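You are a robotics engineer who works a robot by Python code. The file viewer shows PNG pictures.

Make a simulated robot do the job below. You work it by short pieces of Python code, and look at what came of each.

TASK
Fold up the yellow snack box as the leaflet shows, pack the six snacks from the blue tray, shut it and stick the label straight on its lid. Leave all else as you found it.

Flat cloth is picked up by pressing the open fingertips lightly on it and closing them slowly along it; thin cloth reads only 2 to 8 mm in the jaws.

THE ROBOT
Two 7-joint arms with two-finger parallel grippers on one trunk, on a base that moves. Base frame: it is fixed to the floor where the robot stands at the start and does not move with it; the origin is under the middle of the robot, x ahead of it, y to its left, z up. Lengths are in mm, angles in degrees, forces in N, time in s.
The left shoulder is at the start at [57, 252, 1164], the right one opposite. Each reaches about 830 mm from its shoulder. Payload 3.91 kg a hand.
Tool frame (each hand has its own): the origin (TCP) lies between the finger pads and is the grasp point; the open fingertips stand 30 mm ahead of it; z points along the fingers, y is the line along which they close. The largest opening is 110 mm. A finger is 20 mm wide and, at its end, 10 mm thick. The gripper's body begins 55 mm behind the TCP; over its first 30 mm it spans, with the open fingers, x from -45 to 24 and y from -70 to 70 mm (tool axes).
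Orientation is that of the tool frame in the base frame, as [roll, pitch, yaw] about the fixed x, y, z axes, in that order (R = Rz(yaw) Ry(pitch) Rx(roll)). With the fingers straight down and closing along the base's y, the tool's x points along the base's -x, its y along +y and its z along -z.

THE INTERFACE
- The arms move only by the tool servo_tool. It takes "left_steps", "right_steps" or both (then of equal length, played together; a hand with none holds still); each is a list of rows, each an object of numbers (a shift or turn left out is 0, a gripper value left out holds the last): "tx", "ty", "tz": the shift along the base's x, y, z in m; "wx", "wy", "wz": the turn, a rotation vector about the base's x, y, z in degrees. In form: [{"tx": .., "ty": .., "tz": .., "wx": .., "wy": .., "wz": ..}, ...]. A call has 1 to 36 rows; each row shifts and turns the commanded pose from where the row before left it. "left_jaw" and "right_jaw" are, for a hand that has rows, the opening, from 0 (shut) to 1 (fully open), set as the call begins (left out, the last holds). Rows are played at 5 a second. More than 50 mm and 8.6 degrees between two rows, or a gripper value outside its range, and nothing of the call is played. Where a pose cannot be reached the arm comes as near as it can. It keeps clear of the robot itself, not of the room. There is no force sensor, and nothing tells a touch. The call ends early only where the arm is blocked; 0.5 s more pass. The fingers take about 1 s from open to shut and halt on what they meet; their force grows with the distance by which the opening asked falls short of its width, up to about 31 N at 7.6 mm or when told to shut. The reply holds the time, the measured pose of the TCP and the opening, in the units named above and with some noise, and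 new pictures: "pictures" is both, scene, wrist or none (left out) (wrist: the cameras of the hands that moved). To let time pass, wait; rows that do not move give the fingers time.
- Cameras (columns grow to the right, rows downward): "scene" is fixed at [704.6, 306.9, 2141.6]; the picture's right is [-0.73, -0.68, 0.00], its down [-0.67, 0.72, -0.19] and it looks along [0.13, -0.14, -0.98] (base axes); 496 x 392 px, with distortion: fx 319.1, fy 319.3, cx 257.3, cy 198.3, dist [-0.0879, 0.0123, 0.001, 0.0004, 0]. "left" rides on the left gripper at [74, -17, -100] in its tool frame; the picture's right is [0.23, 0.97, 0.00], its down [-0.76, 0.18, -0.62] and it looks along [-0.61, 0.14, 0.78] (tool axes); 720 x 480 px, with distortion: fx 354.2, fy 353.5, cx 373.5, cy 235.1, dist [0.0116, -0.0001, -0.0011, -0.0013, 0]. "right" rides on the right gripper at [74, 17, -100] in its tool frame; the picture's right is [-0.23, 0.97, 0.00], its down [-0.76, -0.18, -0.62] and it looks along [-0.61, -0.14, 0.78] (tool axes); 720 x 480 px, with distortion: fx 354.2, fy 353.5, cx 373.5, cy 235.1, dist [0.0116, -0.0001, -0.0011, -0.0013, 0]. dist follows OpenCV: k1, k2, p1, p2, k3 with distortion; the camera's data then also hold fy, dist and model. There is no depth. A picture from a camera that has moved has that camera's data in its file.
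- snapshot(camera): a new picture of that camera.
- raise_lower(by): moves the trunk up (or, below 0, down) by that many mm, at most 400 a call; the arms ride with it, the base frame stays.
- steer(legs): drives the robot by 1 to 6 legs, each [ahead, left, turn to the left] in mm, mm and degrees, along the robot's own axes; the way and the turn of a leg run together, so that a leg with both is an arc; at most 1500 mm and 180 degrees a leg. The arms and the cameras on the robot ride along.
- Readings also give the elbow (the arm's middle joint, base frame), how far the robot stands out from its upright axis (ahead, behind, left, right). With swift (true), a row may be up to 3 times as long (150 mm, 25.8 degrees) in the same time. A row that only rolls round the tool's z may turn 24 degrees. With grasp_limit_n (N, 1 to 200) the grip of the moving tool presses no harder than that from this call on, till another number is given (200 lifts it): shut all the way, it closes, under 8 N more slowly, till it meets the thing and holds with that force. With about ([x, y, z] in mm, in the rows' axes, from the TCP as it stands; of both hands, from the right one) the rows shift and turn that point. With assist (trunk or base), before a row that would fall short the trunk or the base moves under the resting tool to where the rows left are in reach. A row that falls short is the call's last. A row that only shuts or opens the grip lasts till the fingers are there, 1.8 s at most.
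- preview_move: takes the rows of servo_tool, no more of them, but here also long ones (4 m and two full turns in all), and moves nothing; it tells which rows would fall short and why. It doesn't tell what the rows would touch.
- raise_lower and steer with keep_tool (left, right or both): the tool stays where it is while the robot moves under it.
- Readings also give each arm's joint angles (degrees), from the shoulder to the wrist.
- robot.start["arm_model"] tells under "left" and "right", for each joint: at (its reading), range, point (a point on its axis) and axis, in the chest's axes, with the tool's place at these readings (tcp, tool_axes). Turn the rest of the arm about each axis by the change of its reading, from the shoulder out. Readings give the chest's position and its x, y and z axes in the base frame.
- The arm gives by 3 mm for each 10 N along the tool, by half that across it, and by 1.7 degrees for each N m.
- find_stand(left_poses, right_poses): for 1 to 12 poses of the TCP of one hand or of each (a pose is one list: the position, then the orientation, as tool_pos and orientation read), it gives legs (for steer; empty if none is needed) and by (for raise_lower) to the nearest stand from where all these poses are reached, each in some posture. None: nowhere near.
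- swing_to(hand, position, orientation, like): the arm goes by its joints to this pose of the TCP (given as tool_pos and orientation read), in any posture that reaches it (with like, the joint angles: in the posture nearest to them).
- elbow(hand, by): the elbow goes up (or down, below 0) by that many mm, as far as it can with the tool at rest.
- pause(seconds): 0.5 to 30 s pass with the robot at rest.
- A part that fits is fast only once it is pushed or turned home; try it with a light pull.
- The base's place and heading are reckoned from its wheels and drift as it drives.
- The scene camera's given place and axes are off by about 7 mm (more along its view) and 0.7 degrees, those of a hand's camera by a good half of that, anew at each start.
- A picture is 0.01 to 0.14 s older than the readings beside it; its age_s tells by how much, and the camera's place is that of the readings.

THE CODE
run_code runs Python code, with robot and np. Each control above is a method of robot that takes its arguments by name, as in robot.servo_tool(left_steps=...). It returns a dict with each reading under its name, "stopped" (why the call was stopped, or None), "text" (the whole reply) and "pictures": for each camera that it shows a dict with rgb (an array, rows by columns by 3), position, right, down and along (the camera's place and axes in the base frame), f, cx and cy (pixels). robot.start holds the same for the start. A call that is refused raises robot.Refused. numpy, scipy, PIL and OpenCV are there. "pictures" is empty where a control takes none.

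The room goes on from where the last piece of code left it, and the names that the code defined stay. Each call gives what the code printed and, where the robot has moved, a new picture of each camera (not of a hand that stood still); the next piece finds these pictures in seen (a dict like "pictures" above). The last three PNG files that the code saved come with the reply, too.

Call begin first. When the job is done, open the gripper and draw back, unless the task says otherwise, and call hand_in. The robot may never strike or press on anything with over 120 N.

Request:
begin()

```text
The code runs in /workdir/runs/start0.
clock: 0.0
left_tool_pos: [311.2, 416.7, 1128.5]
left_orientation: [-179.9, 0.1, 180.0]
left_width: 110.2
left_joint angles: [44.0, 99.0, 6.2, 126.8, 113.3, -105.3, 38.9]
left_elbow: [63.2, 577.9, 1227.1]
right_tool_pos: [497.9, -12.1, 1128.6]
right_orientation: [-180.0, 0.2, 180.0]
right_width: 110.2
right_joint angles: [122.8, 10.4, -74.9, 81.3, -83.7, 107.6, -107.0]
right_elbow: [385.5, -284.1, 1222.8]
trunk travel left (down, up): [-425.0, 89.0]
robot x, y, heading: [-0.4, 3.6, -0.1]
stands out: [544.0, 280.0, 654.0, 354.0]
chest position: [38.5, -0.4, 1171.6]
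chest axes: [[0.913, 0.0, -0.4079], [0.0, 1.0, 0.0], [0.4079, 0.0, 0.913]]
at 0 s; pictures: scene, right, left
```

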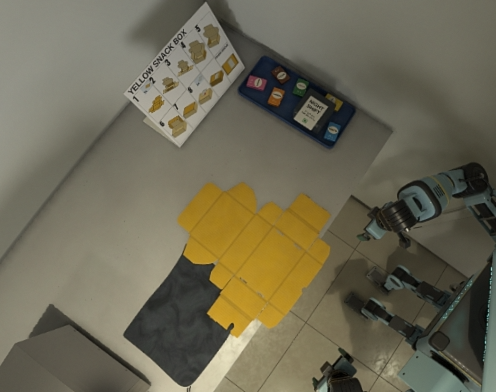

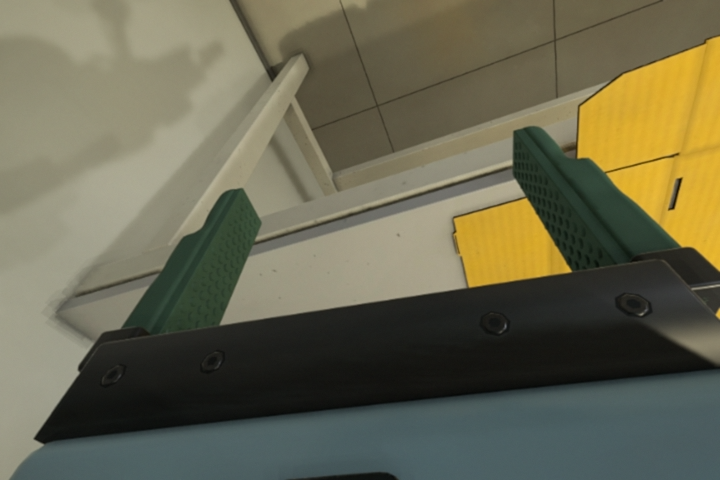

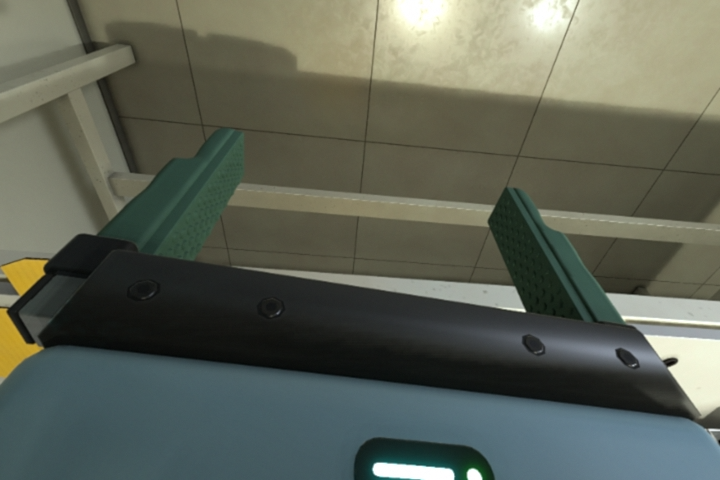

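```python
import cv2, json
from PIL import Image
s=robot.start
print(s.keys())
print(s['text'])
print(s['arm_model'])
p=s['pictures']['scene']
print({k:v for k,v in p.items() if k!='rgb'})
im=Image.fromarray(p['rgb']).resize((496*3,392*3),Image.LANCZOS); im.save('a.png')
im=Image.fromarray(p['rgb']).crop((110,0,370,160)).resize((260*6,160*6),Image.LANCZOS); im.save('b.png')
```

```text
dict_keys(['stopped', 'text', 'clock', 'left_tool_pos', 'left_orientation', 'left_width', 'left_joint angles', 'left_elbow', 'right_tool_pos', 'right_orientation', 'right_width', 'right_joint angles', 'right_elbow', 'trunk travel left (down, up)', 'robot x, y, heading', 'stands out', 'chest position', 'chest axes', 'pictures', 'arm_model'])
clock: 0.0
left_tool_pos: [311.2, 416.7, 1128.5]
left_orientation: [-179.9, 0.1, 180.0]
left_width: 110.2
left_joint angles: [44.0, 99.0, 6.2, 126.8, 113.3, -105.3, 38.9]
left_elbow: [63.2, 577.9, 1227.1]
right_tool_pos: [497.9, -12.1, 1128.6]
right_orientation: [-180.0, 0.2, 180.0]
right_width: 110.2
right_joint angles: [122.8, 10.4, -74.9, 81.3, -83.7, 107.6, -107.0]
right_elbow: [385.5, -284.1, 1222.8]
trunk travel left (down, up): [-425.0, 89.0]
robot x, y, heading: [-0.4, 3.6, -0.1]
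stands out: [544.0, 280.0, 654.0, 354.0]
chest position: [38.5, -0.4, 1171.6]
chest axes: [[0.913, 0.0, -0.4079], [0.0, 1.0, 0.0], [0.4079, 0.0, 0.913]]
{'left': {'at': [44.03, 99.05, 6.24, 126.84, 113.35, -105.29, 38.89], 'range': [[-66.0, 170.0], [-23.0, 147.0], [-147.0, 147.0], [2.0, 144.0], [-164.0, 164.0], [-115.0, 115.0], [-172.0, 172.0]], 'point': [[20.0, 182.0, 0.0], [20.0, 252.0, 0.0], [9.1, 350.6, 11.3], [2.8, 580.1, 60.7], [68.5, 544.0, 131.0], [189.2, 417.4, 245.2], [211.6, 417.4, 195.0]], 'axis': [[0.0, -1.0, 0.0], [0.7189, 0.0, 0.6951], [0.1093, -0.9876, -0.1131], [0.7605, 0.1563, -0.6302], [-0.5778, 0.6058, -0.547], [-0.5734, -0.7782, -0.2562], [-0.4079, 0.0, 0.913]], 'slides': [False, False, False, False, False, False, False], 'tcp': [266.7, 417.4, 71.8], 'tool_axes': [[-0.913, 0.0003, -0.4079], [0.0002, 1.0, 0.0001], [0.4079, 0.0, -0.913]]}, 'right': {'at': [122.83, 10.38, -74.91, 81.25, -83.73, 107.65, -107.02], 'range': [[-66.0, 170.0], [-23.0, 147.0], [-147.0, 147.0], [2.0, 144.0], [-164.0, 164.0], [-115.0, 115.0], [-172.0, 172.0]], 'point': [[20.0, -182.0, 0.0], [20.0, -252.0, 0.0], [102.5, -270.0, 53.2], [295.2, -283.5, 186.9], [332.6, -203.6, 239.6], [359.9, -13.2, 321.2], [382.3, -13.2, 271.0]], 'axis': [[0.0, -1.0, 0.0], [0.5422, 0.0, -0.8403], [0.8265, -0.1802, 0.5333], [-0.5629, -0.2561, 0.7859], [0.1307, 0.9112, 0.3906], [-0.8727, 0.2927, -0.3908], [0.4087, -0.0001, -0.9127]], 'slides': [False, False, False, False, False, False, False], 'tcp': [437.5, -13.2, 147.8], 'tool_axes': [[-0.9127, -0.0001, -0.4087], [0.0, 1.0, -0.0001], [0.4087, -0.0001, -0.9127]]}}
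{'position': array([ 704.6,  306.9, 2141.6]), 'right': array([-0.7345, -0.6786,  0.    ]), 'down': array([-0.6662,  0.721 , -0.1905]), 'along': array([ 0.1293, -0.1399, -0.9817]), 'f': 319.1, 'cx': 257.3, 'cy': 198.3, 'fy': 319.3, 'dist': array([-0.0879,  0.0123,  0.001 ,  0.0004,  0.    ]), 'model': 'radial', 'age_s': 0.06}
at 0 s; pictures: a.png, b.png
```

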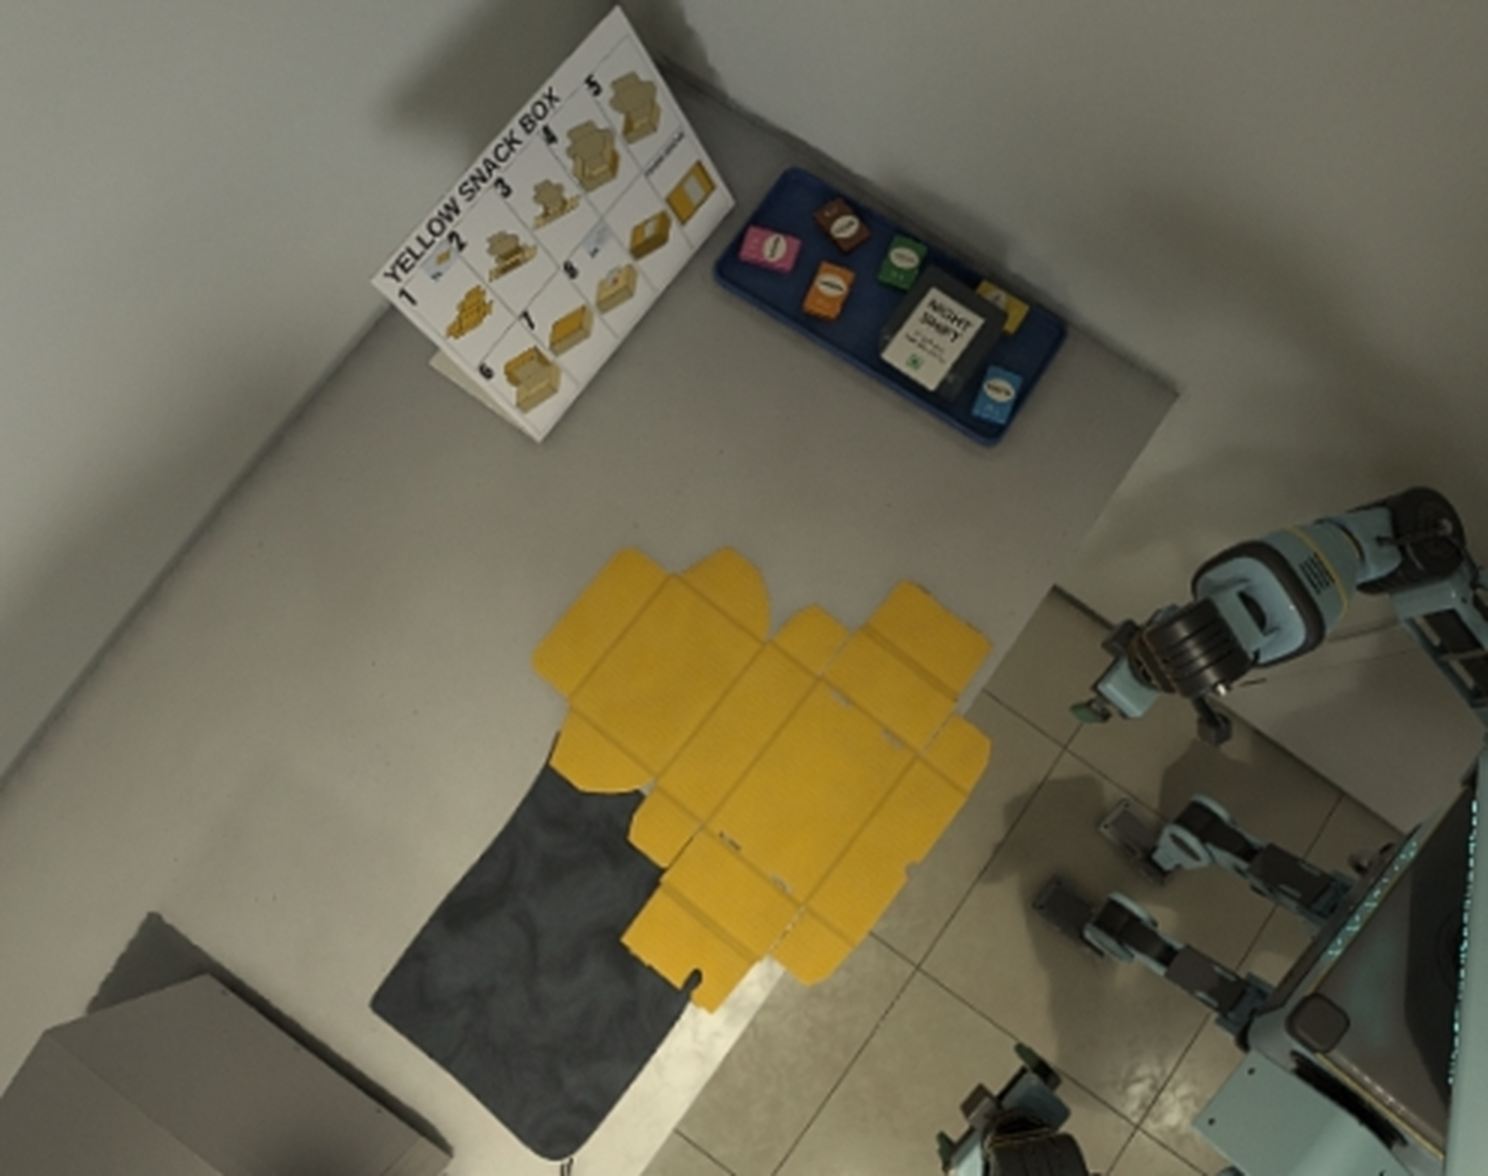

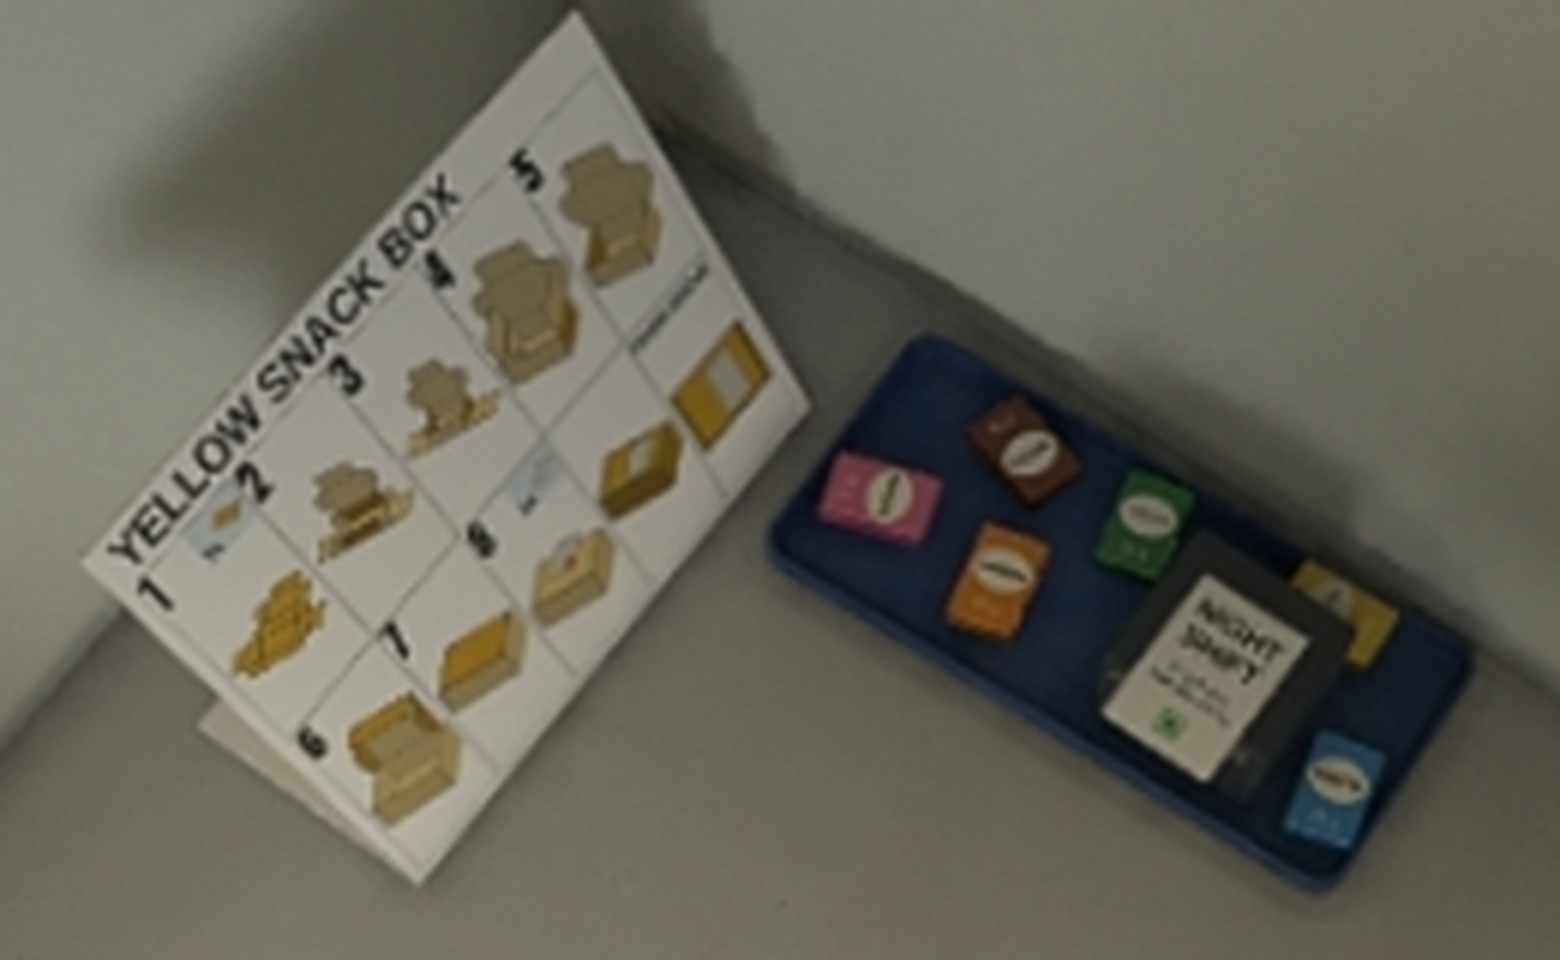

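```python
import time
from scipy.spatial.transform import Rotation as Rot
np.set_printoptions(precision=1,suppress=True,linewidth=160)
def K(p): return np.array([[p['f'],0,p['cx']],[0,p.get('fy',p['f']),p['cy']],[0,0,1.]])
def CR(p): return np.array([p['right'],p['down'],p['along']],float)
def ray(p,uv):
    q=cv2.undistortPoints(np.array(uv,float).reshape(-1,1,2),K(p),np.array(p['dist'],float)).reshape(-1,2)
    d=np.c_[q,np.ones(len(q))]@CR(p)
    return d/np.linalg.norm(d,axis=1,keepdims=True)
def onz(p,uv,z):
    d=ray(p,uv); o=np.array(p['position'],float)
    r=o+d*((z-o[2])/d[:,2:3])
    return r[0] if np.ndim(uv)==1 else r
def proj(p,X):
    X=np.array(X,float).reshape(-1,3)
    c=(X-np.array(p['position']))@CR(p).T
    uv,_=cv2.projectPoints(c.reshape(-1,1,3),np.zeros(3),np.zeros(3),K(p),np.array(p['dist'],float))
    return uv.reshape(-1,2)
def tri(obs):
    A=np.zeros((3,3));b=np.zeros(3);L=[]
    for p,uv in obs:
        d=ray(p,uv)[0];o=np.array(p['position'],float);M=np.eye(3)-np.outer(d,d);A+=M;b+=M@o;L.append((M,o))
    X=np.linalg.solve(A,b)
    return X,[round(float(np.linalg.norm(M@(X-o))),1) for M,o in L]
S0=s['pictures']['scene'];R0=s['pictures']['right'];L0=s['pictures']['left']
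print(tri([(S0,(990/3,745/3)),(R0,(579,106))]))
print(tri([(S0,(1180/3,393/3)),(R0,(58,313))]))
print(tri([(S0,(908/3,581/3)),(R0,(470,300))]))
print(tri([(S0,(992/3,640/3)),(R0,(453,217))]))
```

```text
(array([ 536.5,  107.2, 1001.4]), [7.8, 7.8])
(array([ 651.9, -418.8,  974.1]), [7.8, 7.8])
(array([741.5,  25.6, 976.1]), [13.1, 13.1])
(array([615.8,  15.4, 990.9]), [14.2, 14.2])
at 0 s; pictures: none, as the robot has not moved
```

```python
ST={'r':s}
def upd(r):
    ST['r']=r; return r
def pos(h): return np.array(ST['r'][h+'_tool_pos'],float)
def ori(h): return Rot.from_euler('xyz',ST['r'][h+'_orientation'],degrees=True)
def RZY(z,y):
    z=np.array(z,float);z/=np.linalg.norm(z);y=np.array(y,float);y=y-z*(y@z);y/=np.linalg.norm(y)
    return Rot.from_matrix(np.c_[np.cross(y,z),y,z])
def RZX(z,x):
    z=np.array(z,float);z/=np.linalg.norm(z);x=np.array(x,float);x=x-z*(x@z);x/=np.linalg.norm(x)
    return Rot.from_matrix(np.c_[x,np.cross(z,x),z])
def eul(R): return [float(v) for v in R.as_euler('xyz',degrees=True)]
def status(r=None):
    r=r or ST['r']
    for h in('left','right'):
        print(h,r[h+'_tool_pos'],r[h+'_orientation'],'w',r[h+'_width'],'q',r[h+'_joint angles'],'el',r[h+'_elbow'])
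    print('stopped',r['stopped'],'base',r['robot x, y, heading'],'chest',r['chest position'],'t',r['clock'])
def mkrows(p0,R0,p1,R1,n):
    d=(np.array(p1,float)-p0)/n/1000; w=np.degrees((R1*R0.inv()).as_rotvec())/n
    return [dict(tx=float(d[0]),ty=float(d[1]),tz=float(d[2]),wx=float(w[0]),wy=float(w[1]),wz=float(w[2])) for _ in range(n)]
def nrows(p0,R0,p1,R1,st,da):
    return max(1,int(np.ceil(np.linalg.norm(np.array(p1,float)-p0)/st)),int(np.ceil(np.degrees((R1*R0.inv()).magnitude())/da)))
def pathrows(h,wps,st=30,da=7):
    p,R=pos(h),ori(h);rows=[]
    for p1,R1 in wps:
        p1=p if p1 is None else np.array(p1,float);R1=R if R1 is None else R1
        rows+=mkrows(p,R,p1,R1,nrows(p,R,p1,R1,st,da));p,R=p1,R1
    return rows
def play(rows,jaw={},**kw):
    n=max(len(v) for v in rows.values())
    rows={h:v+[{}]*(n-len(v)) for h,v in rows.items()}
    for i in range(0,n,36):
        a={h+'_steps':[x if x else {'tx':0.0} for x in v[i:i+36]] for h,v in rows.items()}
        for h,j in jaw.items():
            if j is not None: a[h+'_jaw']=float(np.clip(j/110,0,1))
        r=upd(robot.servo_tool(**a,**kw))
        if r['stopped']:
            print('STOPPED:',r['stopped']);break
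    return r
def path(h,wps,jaw=None,st=30,da=7,**kw):
    return play({h:pathrows(h,wps,st,da)},{h:jaw},**kw)
def move(h,p=None,R=None,jaw=None,st=30,da=7,**kw):
    r=path(h,[(p,R)],jaw,st,da,**kw)
    if p is not None and np.linalg.norm(pos(h)-p)>4: print('off by',pos(h)-p)
    return r
def rel(h,d,**kw): return move(h,pos(h)+np.array(d,float),None,**kw)
def grip(h,w,n=1,**kw): return play({h:[{}]*n},{h:w},**kw)
def prev(h,wps):
    p,R=pos(h),ori(h);rows=[]
    for p1,R1 in wps:
        p1=p if p1 is None else np.array(p1,float);R1=R if R1 is None else R1
        rows+=mkrows(p,R,p1,R1,1);p,R=p1,R1
    r=robot.preview_move(**{h+'_steps':rows}); print(r['text']); return r
def snap(c):
    r=robot.snapshot(camera=c); return r['pictures'][c]
def save(p,name,box=None,k=1,gain=1):
    a=p['rgb'] if isinstance(p,dict) else p
    im=Image.fromarray(np.clip(a*float(gain),0,255).astype(np.uint8))
    if box: im=im.crop(box)
    if k!=1: im=im.resize((int(im.width*k),int(im.height*k)),Image.LANCZOS)
    im.save(name)
def ortho(p,z,xr,yr,k=1,name=None,grid=50,gain=1):
    # picture: up = +x, right = -y
    xs=np.arange(xr[1],xr[0],-1/k);ys=np.arange(yr[1],yr[0],-1/k)
    Y,X=np.meshgrid(ys,xs);P=np.c_[X.ravel(),Y.ravel(),np.full(X.size,z)]
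    c=(P-np.array(p['position']))@CR(p).T
    x=c[:,0]/c[:,2];y=c[:,1]/c[:,2];r2=x*x+y*y;k1,k2,p1,p2,k3=p['dist']
    f=1+k1*r2+k2*r2**2
    u=(x*f+2*p1*x*y+p2*(r2+2*x*x))*p['f']+p['cx'];v=(y*f+p1*(r2+2*y*y)+2*p2*x*y)*p['fy']+p['cy']
    u[c[:,2]<=0]=-1
    o=cv2.remap(p['rgb'],u.reshape(X.shape).astype(np.float32),v.reshape(X.shape).astype(np.float32),cv2.INTER_CUBIC)
    o=np.clip(o*float(gain),0,255).astype(np.uint8)
    if grid:
        g=o.copy()
        for x in np.arange(np.ceil(xr[0]/grid)*grid,xr[1],grid):
            i=int(round((xr[1]-x)*k));cv2.line(g,(0,i),(o.shape[1],i),(0,255,255),1);cv2.putText(o,str(int(x)),(2,i-2),0,0.45,(255,0,0),1);cv2.putText(g,str(int(x)),(2,i-2),0,0.45,(255,0,0),1)
        for y in np.arange(np.ceil(yr[0]/grid)*grid,yr[1],grid):
            j=int(round((yr[1]-y)*k));cv2.line(g,(j,0),(j,o.shape[0]),(0,255,255),1);cv2.putText(o,str(int(y)),(j+2,12),0,0.45,(255,0,0),1);cv2.putText(g,str(int(y)),(j+2,12),0,0.45,(255,0,0),1)
        o=cv2.addWeighted(o,0.7,g,0.3,0)
    if name: Image.fromarray(o).save(name)
    return o
DOWN=RZY([0,0,-1],[0,1,0])
ortho(S0,950,(300,1600),(-600,1100),0.8,'a.png',100,1.3)
move('right',[520,30,1300],DOWN);status()
```

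```text
off by [-1.3 -1.1 -5.1]
left [311.1, 416.7, 1128.4] [-179.9, 0.1, 180.0] w 110.2 q [43.9, 98.9, 6.5, 126.8, 113.4, -105.5, 39.0] el [63.8, 582.0, 1223.9]
right [518.7, 28.9, 1294.9] [-180.0, 0.1, 180.0] w 110.2 q [148.2, -9.7, -87.4, 35.0, -66.4, 114.8, -129.2] el [325.5, -162.5, 1345.1]
stopped None base [-0.4, 3.6, -0.1] chest [38.6, -0.5, 1171.1] t 1.7
at 2 s; pictures: scene, right, a.png
```

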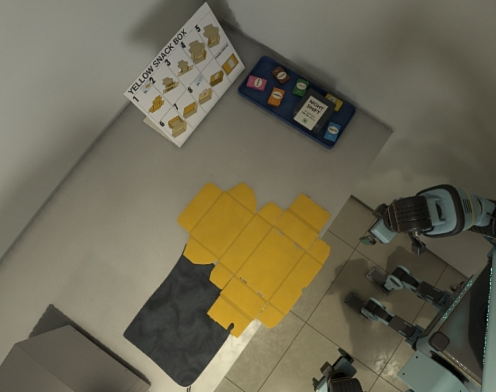

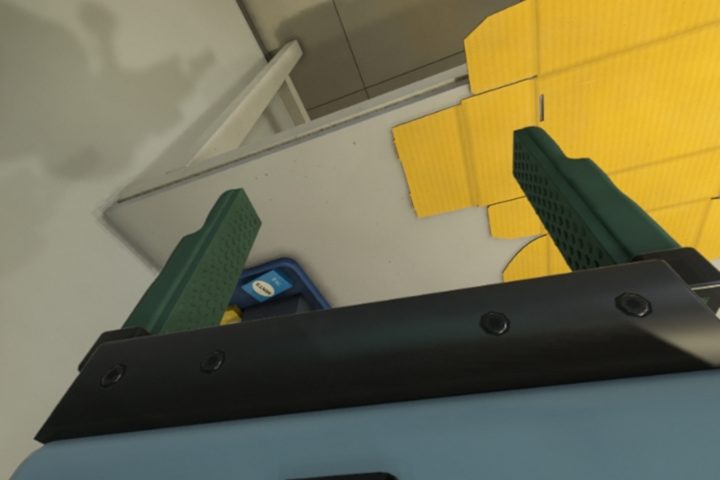

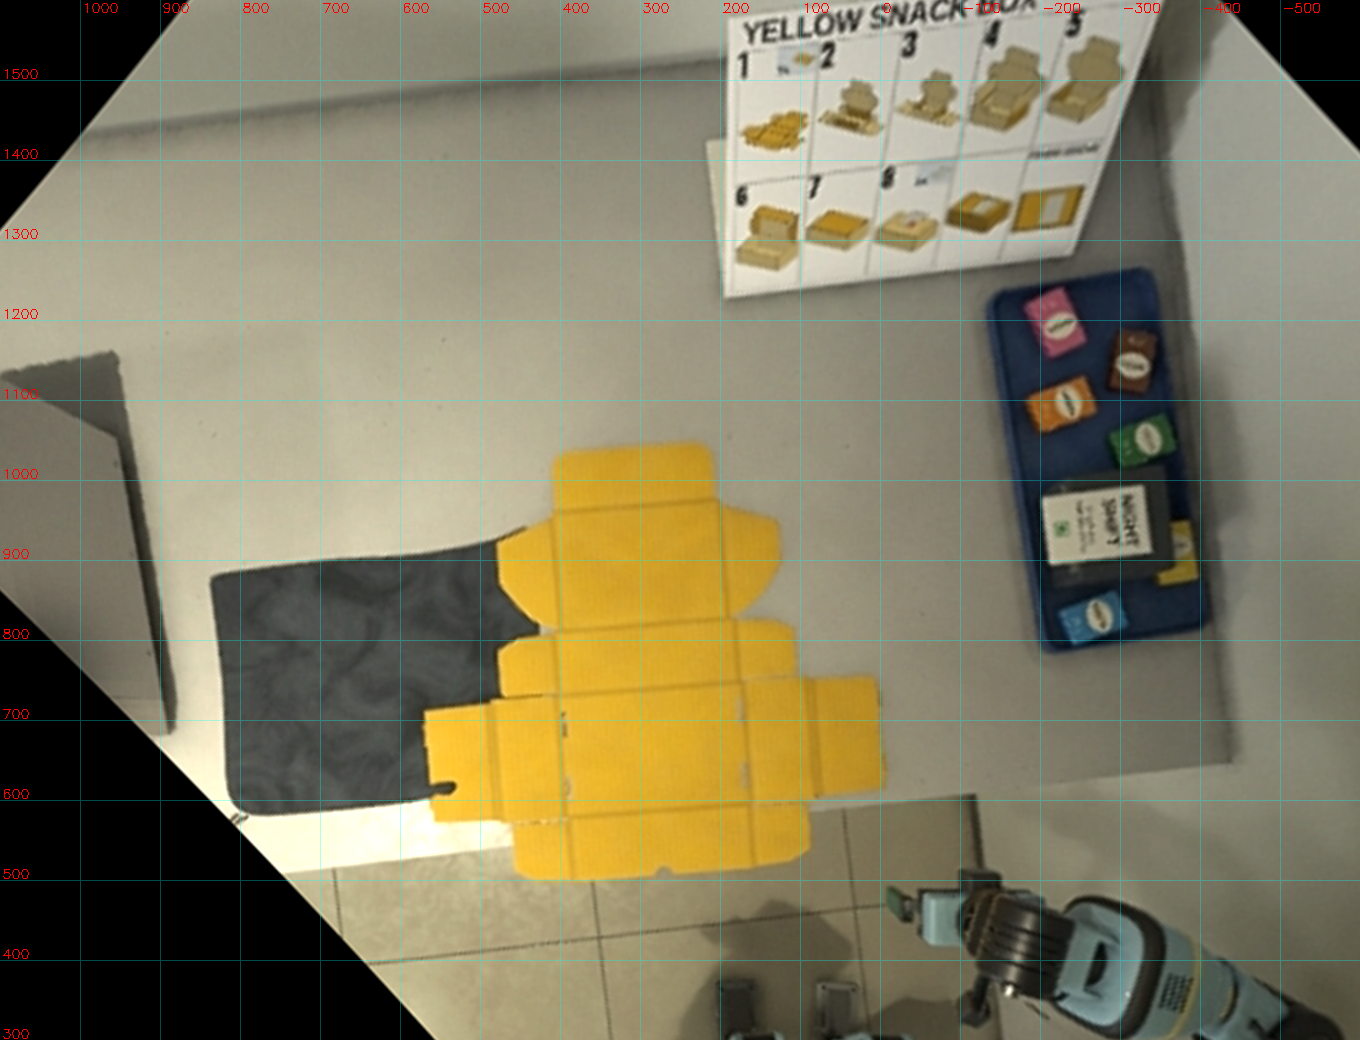

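```python
R1=seen['right']
save(R0,'a.png',(400,0,720,320),3);save(R1,'b.png',(360,0,720,320),3)
print(tri([(R1,(392,128)),(R0,(453,218))]))
print(tri([(R1,(464,39)),(R0,(579,106))]))
print(tri([(R1,(106,208)),(R0,(58,313))]))
print(tri([(R1,(392,128)),(R0,(453,218)),(S0,(992/3,640/3))]))
print(tri([(R1,(416,218)),(S0,(908/3,581/3))]))
```

```text
(array([609.2,  28.9, 989.7]), [1.2, 1.2])
(array([535. , 118.3, 990.3]), [1.0, 1.0])
(array([ 624.6, -355.7, 1007. ]), [0.0, 0.0])
(array([613.6,  20.3, 991.1]), [10.9, 8.5, 19.4])
(array([ 741.6,   28.6, 1000.4]), [9.9, 9.9])
at 2 s; pictures: a.png, b.png
```

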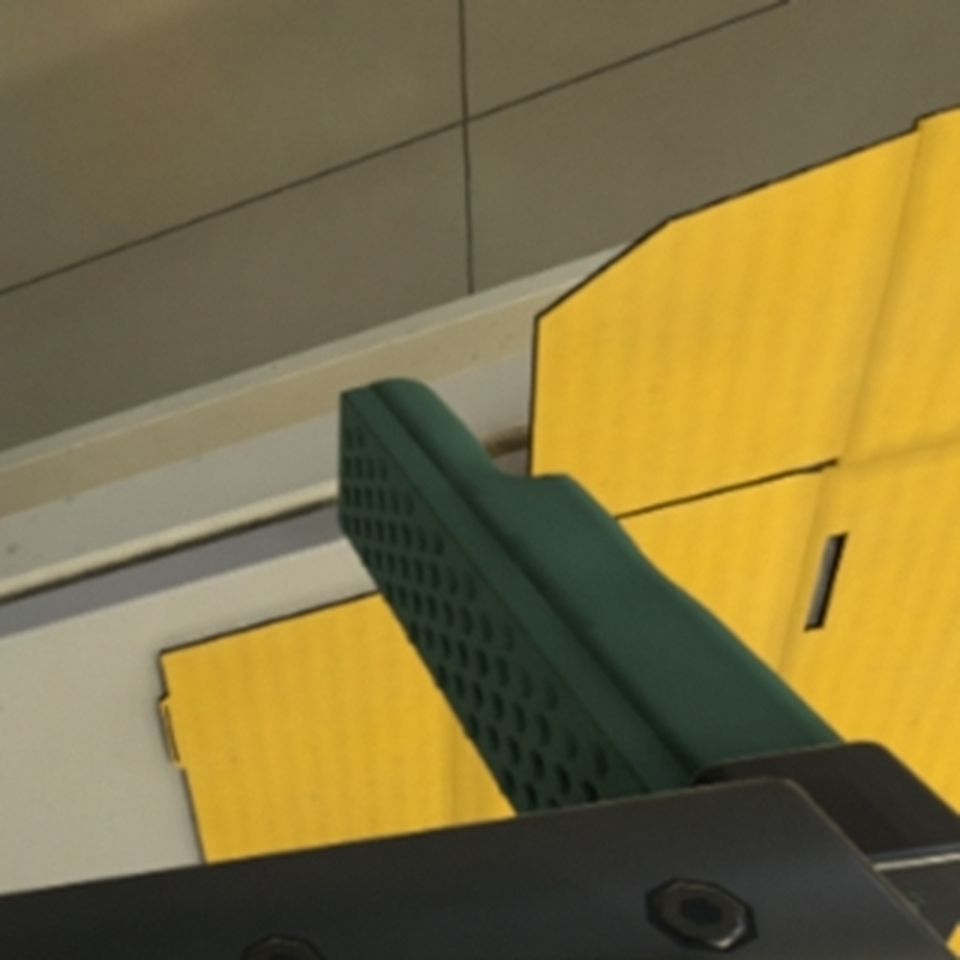

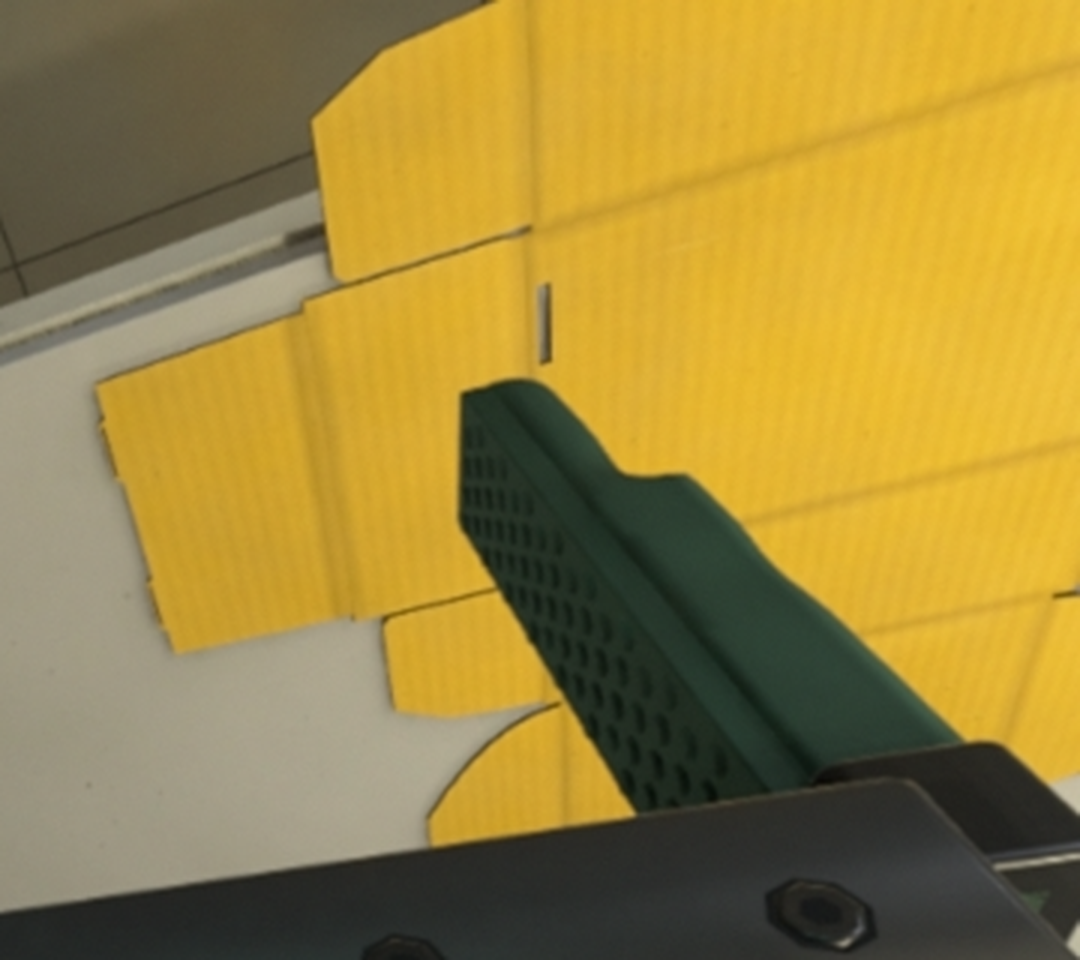

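```python
upd(robot.raise_lower(by=85));status()
print(ST['r']['chest axes'],ST['r']['stands out'],ST['r']['trunk travel left (down, up)'])
def tilt(a,az=0,roll=0):
    # fingers tilted by a from straight down toward azimuth az; camera below/behind when roll=0
    return Rot.from_euler('z',az,degrees=True)*Rot.from_euler('y',-a,degrees=True)*DOWN*Rot.from_euler('z',roll,degrees=True)
prev('right',[([780,-30,1250],tilt(50,5))])
```

```text
left [315.0, 417.9, 1210.4] [179.9, -0.2, 180.0] w 110.2 q [8.8, 114.2, 11.6, 119.1, 116.9, -88.5, 31.1] el [36.3, 554.3, 1399.0]
right [424.3, 27.7, 1503.2] [-179.9, 15.0, 179.9] w 110.2 q [146.9, -10.1, -86.8, 33.9, -67.6, 115.1, -130.0] el [218.6, -165.2, 1499.9]
stopped None base [-0.3, 3.6, -0.1] chest [-10.3, -0.5, 1258.4] t 3.3
[[0.9895, -0.0002, -0.1442], [0.0001, 1.0, -0.0003], [0.1442, 0.0002, 0.9895]] [452.0, 280.0, 633.0, 315.0] [-510.0, 4.0]
right hand would fall short: row 1 (row 1: the arm is stretched; short by 61.0 mm and 5.0 degrees; no clear posture reaches the last pose from here; it does with the base 100.0 mm ahead and 0.0 to the left; with assist the robot looks for a place from which the rows are in reach)
at 3 s; pictures: scene, right, left
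```

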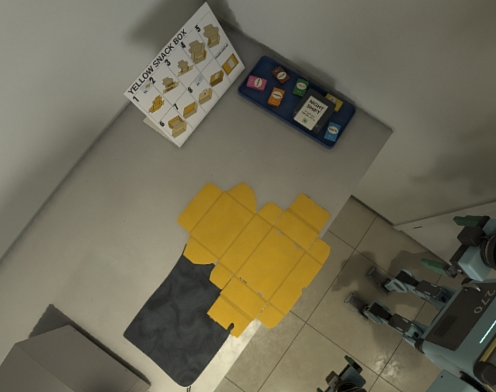

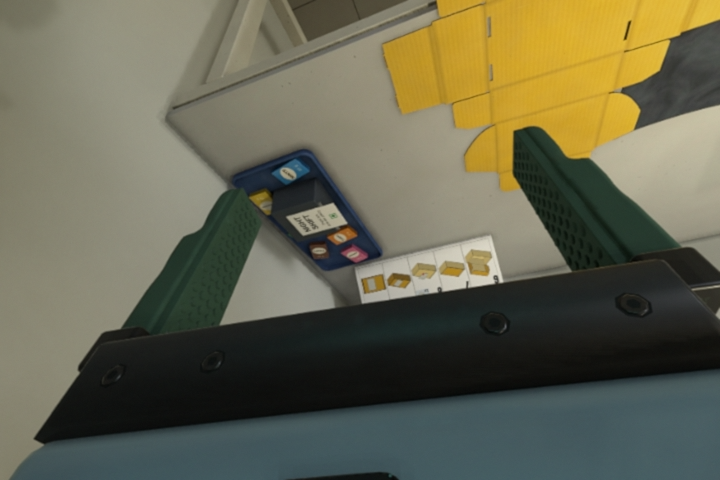

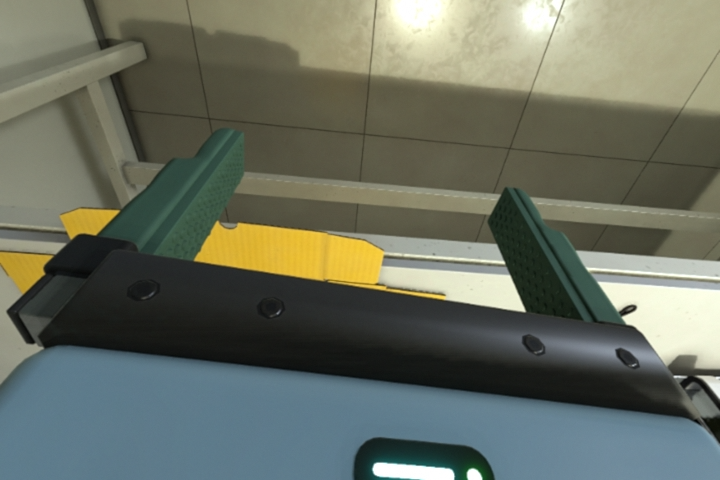

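```python
S1=seen['scene'];R2=seen['right'];L1=seen['left']
print(onz(S1,[(368,272),(345,297)],50))
print(onz(S1,[(368,272),(345,297)],200))
print('leg',tri([(R0,(303,57)),(R1,(297,42))]),tri([(L0,(131,47)),(R1,(297,42))]))
print('bar',tri([(R0,(336,178)),(L0,(112,178))]))
ortho(S1,990,(300,1600),(-600,1100),0.8,'a.png',100,1.3)
ortho(R2,990,(500,1300),(-450,800),1,'b.png',100,1.1)
save(S1,'c.png',(300,180,496,392),4,1.4)
```

```text
[[ 123.5 -121.1   50. ]
 [ 133.8   99.9   50. ]]
[[165.1 -90.4 200. ]
 [174.7 114.7 200. ]]
leg (array([ 618.1, -255.2,   75.1]), [1.5, 1.5]) (array([ 625. , -263.7,   28.2]), [1.1, 1.1])
bar (array([ 903.2, -218.9,  322.8]), [2.7, 2.7])
at 3 s; pictures: a.png, b.png, c.png
```

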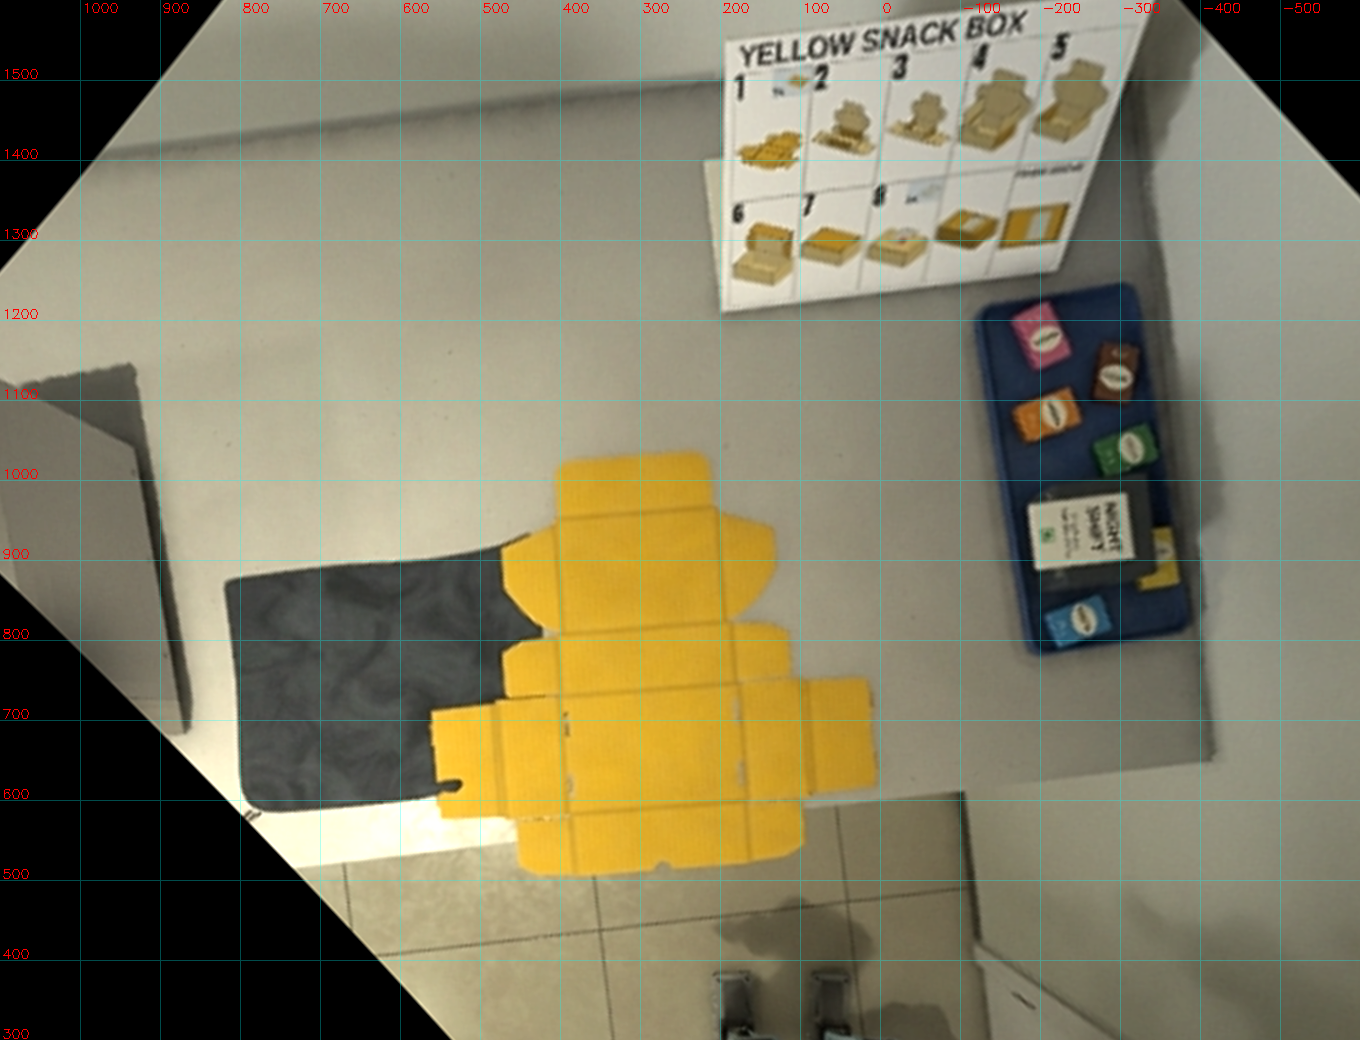

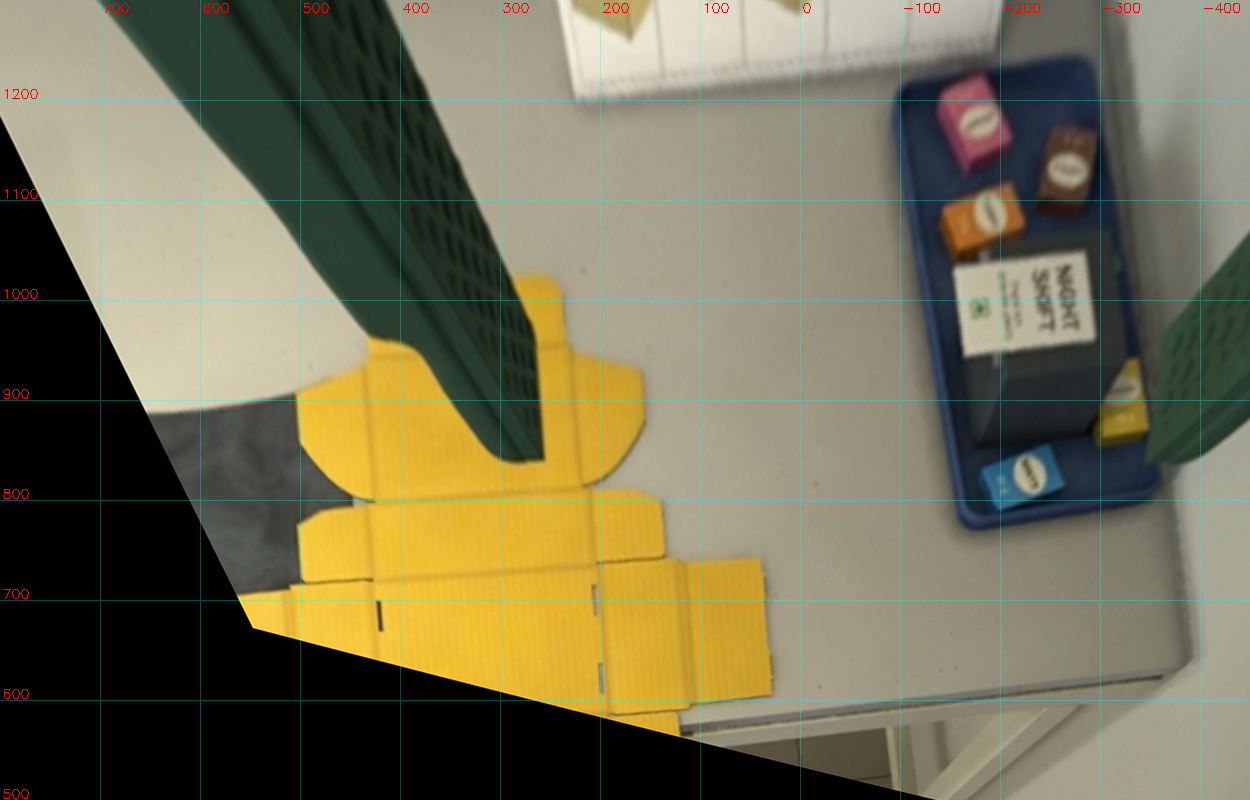

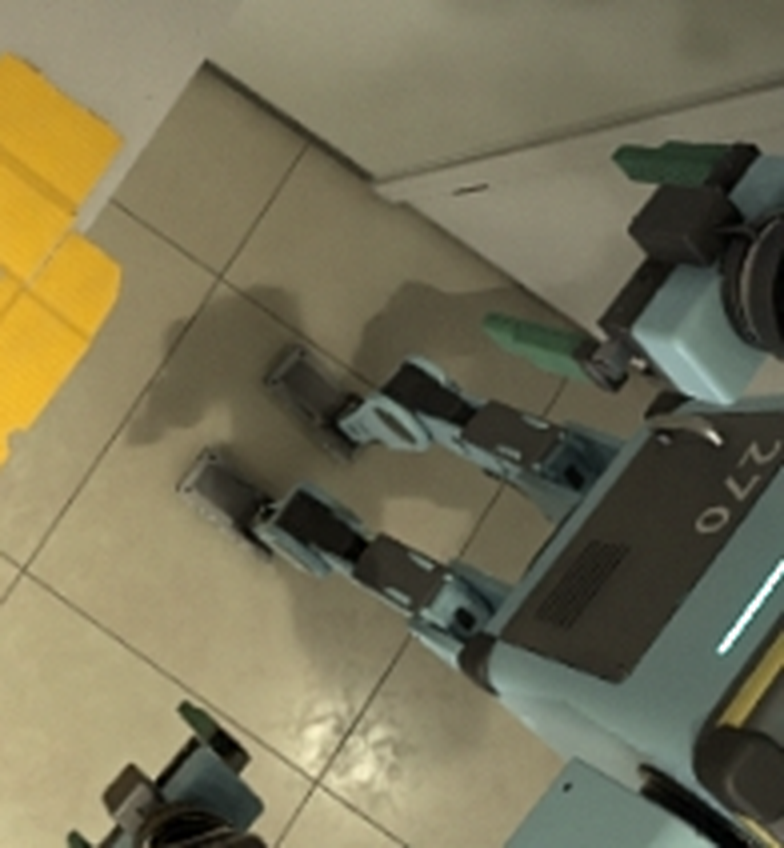

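```python
move('right',[430,-100,1330],tilt(40,5));status()
upd(robot.steer(legs=[[0,150,0],[0,0,6],[260,0,0]]));status()
prev('right',[([950,20,1230],tilt(40,5))])
```

```text
STOPPED: stopped in row 8 (right hand): the arm was blocked; the commanded pose is now the measured one
off by [-7.2 12.9 14.8]
left [310.4, 418.3, 1212.9] [-180.0, 0.1, -180.0] w 110.2 q [8.5, 114.2, 11.6, 119.1, 116.8, -88.3, 31.1] el [34.3, 553.1, 1399.4]
right [422.8, -87.1, 1344.8] [-179.7, 38.6, -175.0] w 110.2 q [137.8, 30.8, -92.0, 111.3, -88.9, 85.5, -103.4] el [238.8, -397.0, 1450.5]
stopped stopped in row 8 (right hand): the arm was blocked; the commanded pose is now the measured one base [-0.4, 3.6, -0.1] chest [-14.1, 1.5, 1259.5] t 5.6
left [518.1, 621.7, 1213.7] [179.8, 0.1, -174.0] w 110.2 q [8.6, 114.2, 11.6, 119.1, 116.8, -88.3, 31.1] el [230.1, 724.4, 1396.8]
right [681.8, 128.8, 1344.9] [-179.8, 38.6, -169.1] w 110.2 q [137.9, 30.8, -92.0, 111.2, -88.8, 85.6, -103.4] el [531.0, -197.7, 1450.8]
stopped None base [248.0, 173.6, 5.8] chest [237.0, 171.3, 1259.4] t 10.2
every row is in reach
at 10 s; pictures: scene, right, left
```

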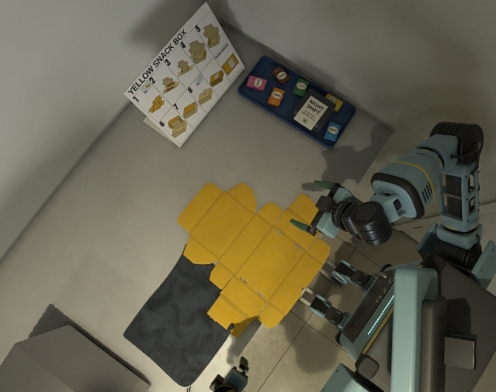

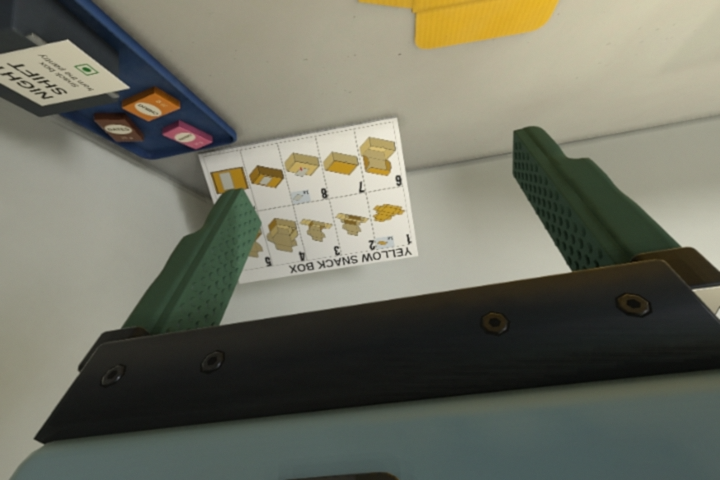

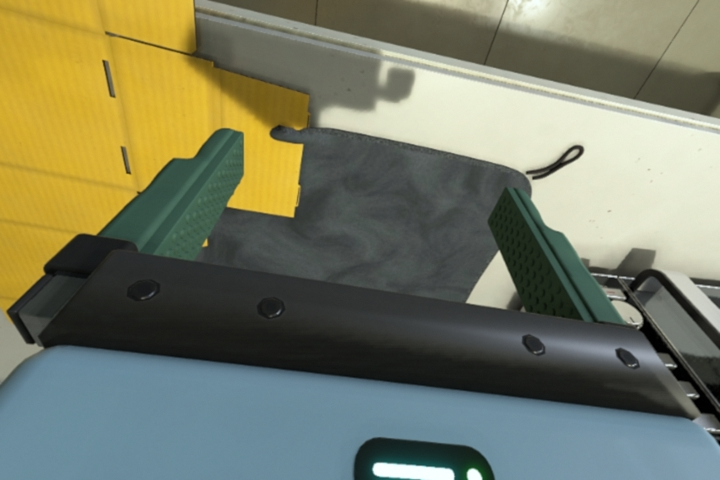

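```python
def wallgap():
    e=ST['r']['right_elbow']; return round(e[1]-(-385+0.114*(e[0]-630)))
move('right',[950,60,1250],tilt(35,5));status();print(wallgap())
p=snap('right');save(p['rgb'][::-1,::-1],'a.png',None,2)
```

```text
off by [ 2.7 -0.9 -3.3]
left [518.2, 621.3, 1213.1] [179.8, 0.1, -174.0] w 110.2 q [8.8, 114.2, 11.6, 119.2, 116.8, -88.4, 31.1] el [230.1, 724.4, 1396.8]
right [952.7, 59.1, 1246.7] [179.9, 34.7, -174.7] w 110.2 q [116.6, 20.3, -98.9, 56.5, -95.5, 69.9, -140.9] el [599.6, -132.1, 1355.8]
stopped None base [248.2, 173.7, 5.8] chest [238.6, 172.0, 1259.8] t 12.6
256
at 13 s; pictures: scene, right, a.png
```

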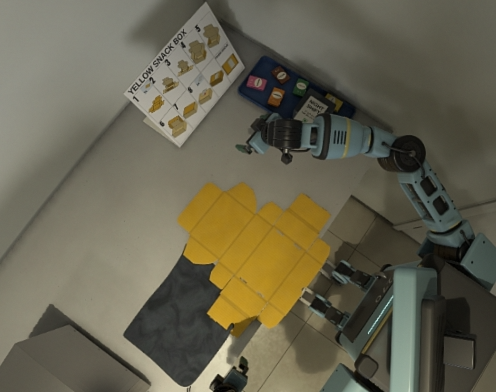

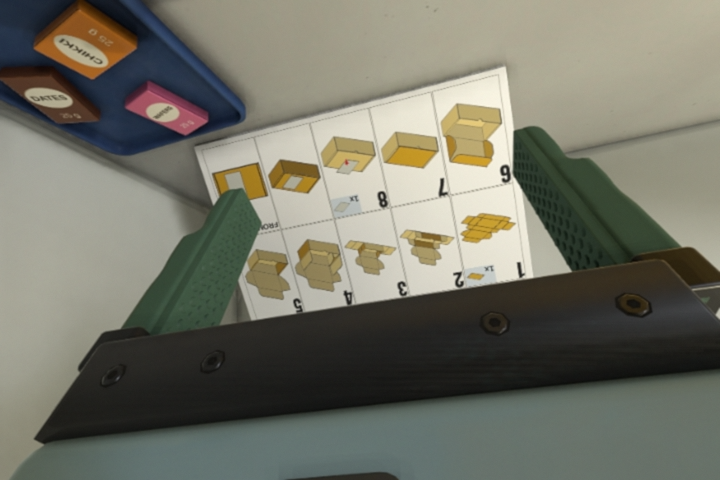

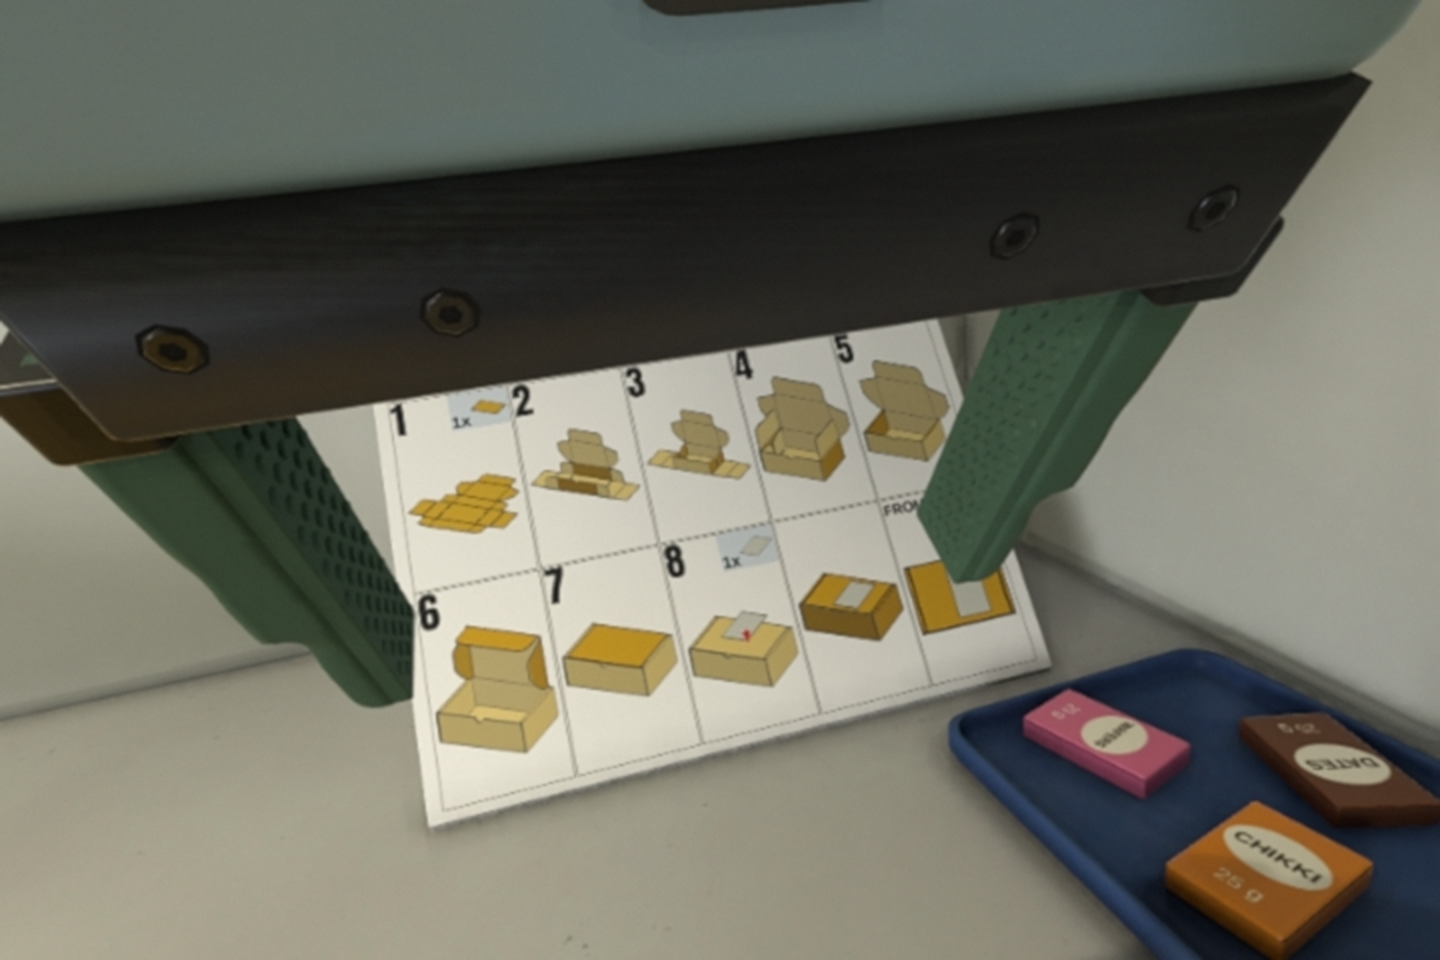

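```python
prev('right',[([1010,20,1240],tilt(55,0))])
move('right',[1010,20,1240],tilt(55,0));status();print(wallgap())
p=snap('right');LF1=p;save(p['rgb'][::-1,::-1],'a.png',(130,200,620,480),3)
move('right',[1000,-60,1200],tilt(35,-8));status();print(wallgap())
p=snap('right');LF2=p;save(p['rgb'][::-1,::-1],'b.png',(130,200,620,480),3)
```

```text
every row is in reach
left [518.3, 621.1, 1213.0] [179.8, 0.1, -174.0] w 110.2 q [8.8, 114.1, 11.6, 119.2, 116.8, -88.4, 31.1] el [230.1, 724.4, 1396.8]
right [1009.8, 20.4, 1243.0] [179.7, 55.1, 179.3] w 110.2 q [114.3, 24.2, -104.4, 60.1, -116.0, 52.1, -124.3] el [602.2, -153.9, 1338.4]
stopped None base [248.2, 173.6, 5.8] chest [238.7, 171.8, 1259.8] t 13.6
234
left [518.0, 621.2, 1213.0] [179.8, 0.1, -174.0] w 110.2 q [8.8, 114.2, 11.6, 119.2, 116.8, -88.4, 31.1] el [230.1, 724.4, 1396.8]
right [997.5, -61.5, 1200.2] [-179.9, 35.2, 172.3] w 110.2 q [111.4, 24.3, -101.0, 45.2, -98.1, 65.9, -142.6] el [601.4, -153.0, 1325.6]
stopped None base [248.1, 173.7, 5.8] chest [238.4, 171.9, 1259.8] t 14.8
235
at 15 s; pictures: scene, right, a.png, b.png
```

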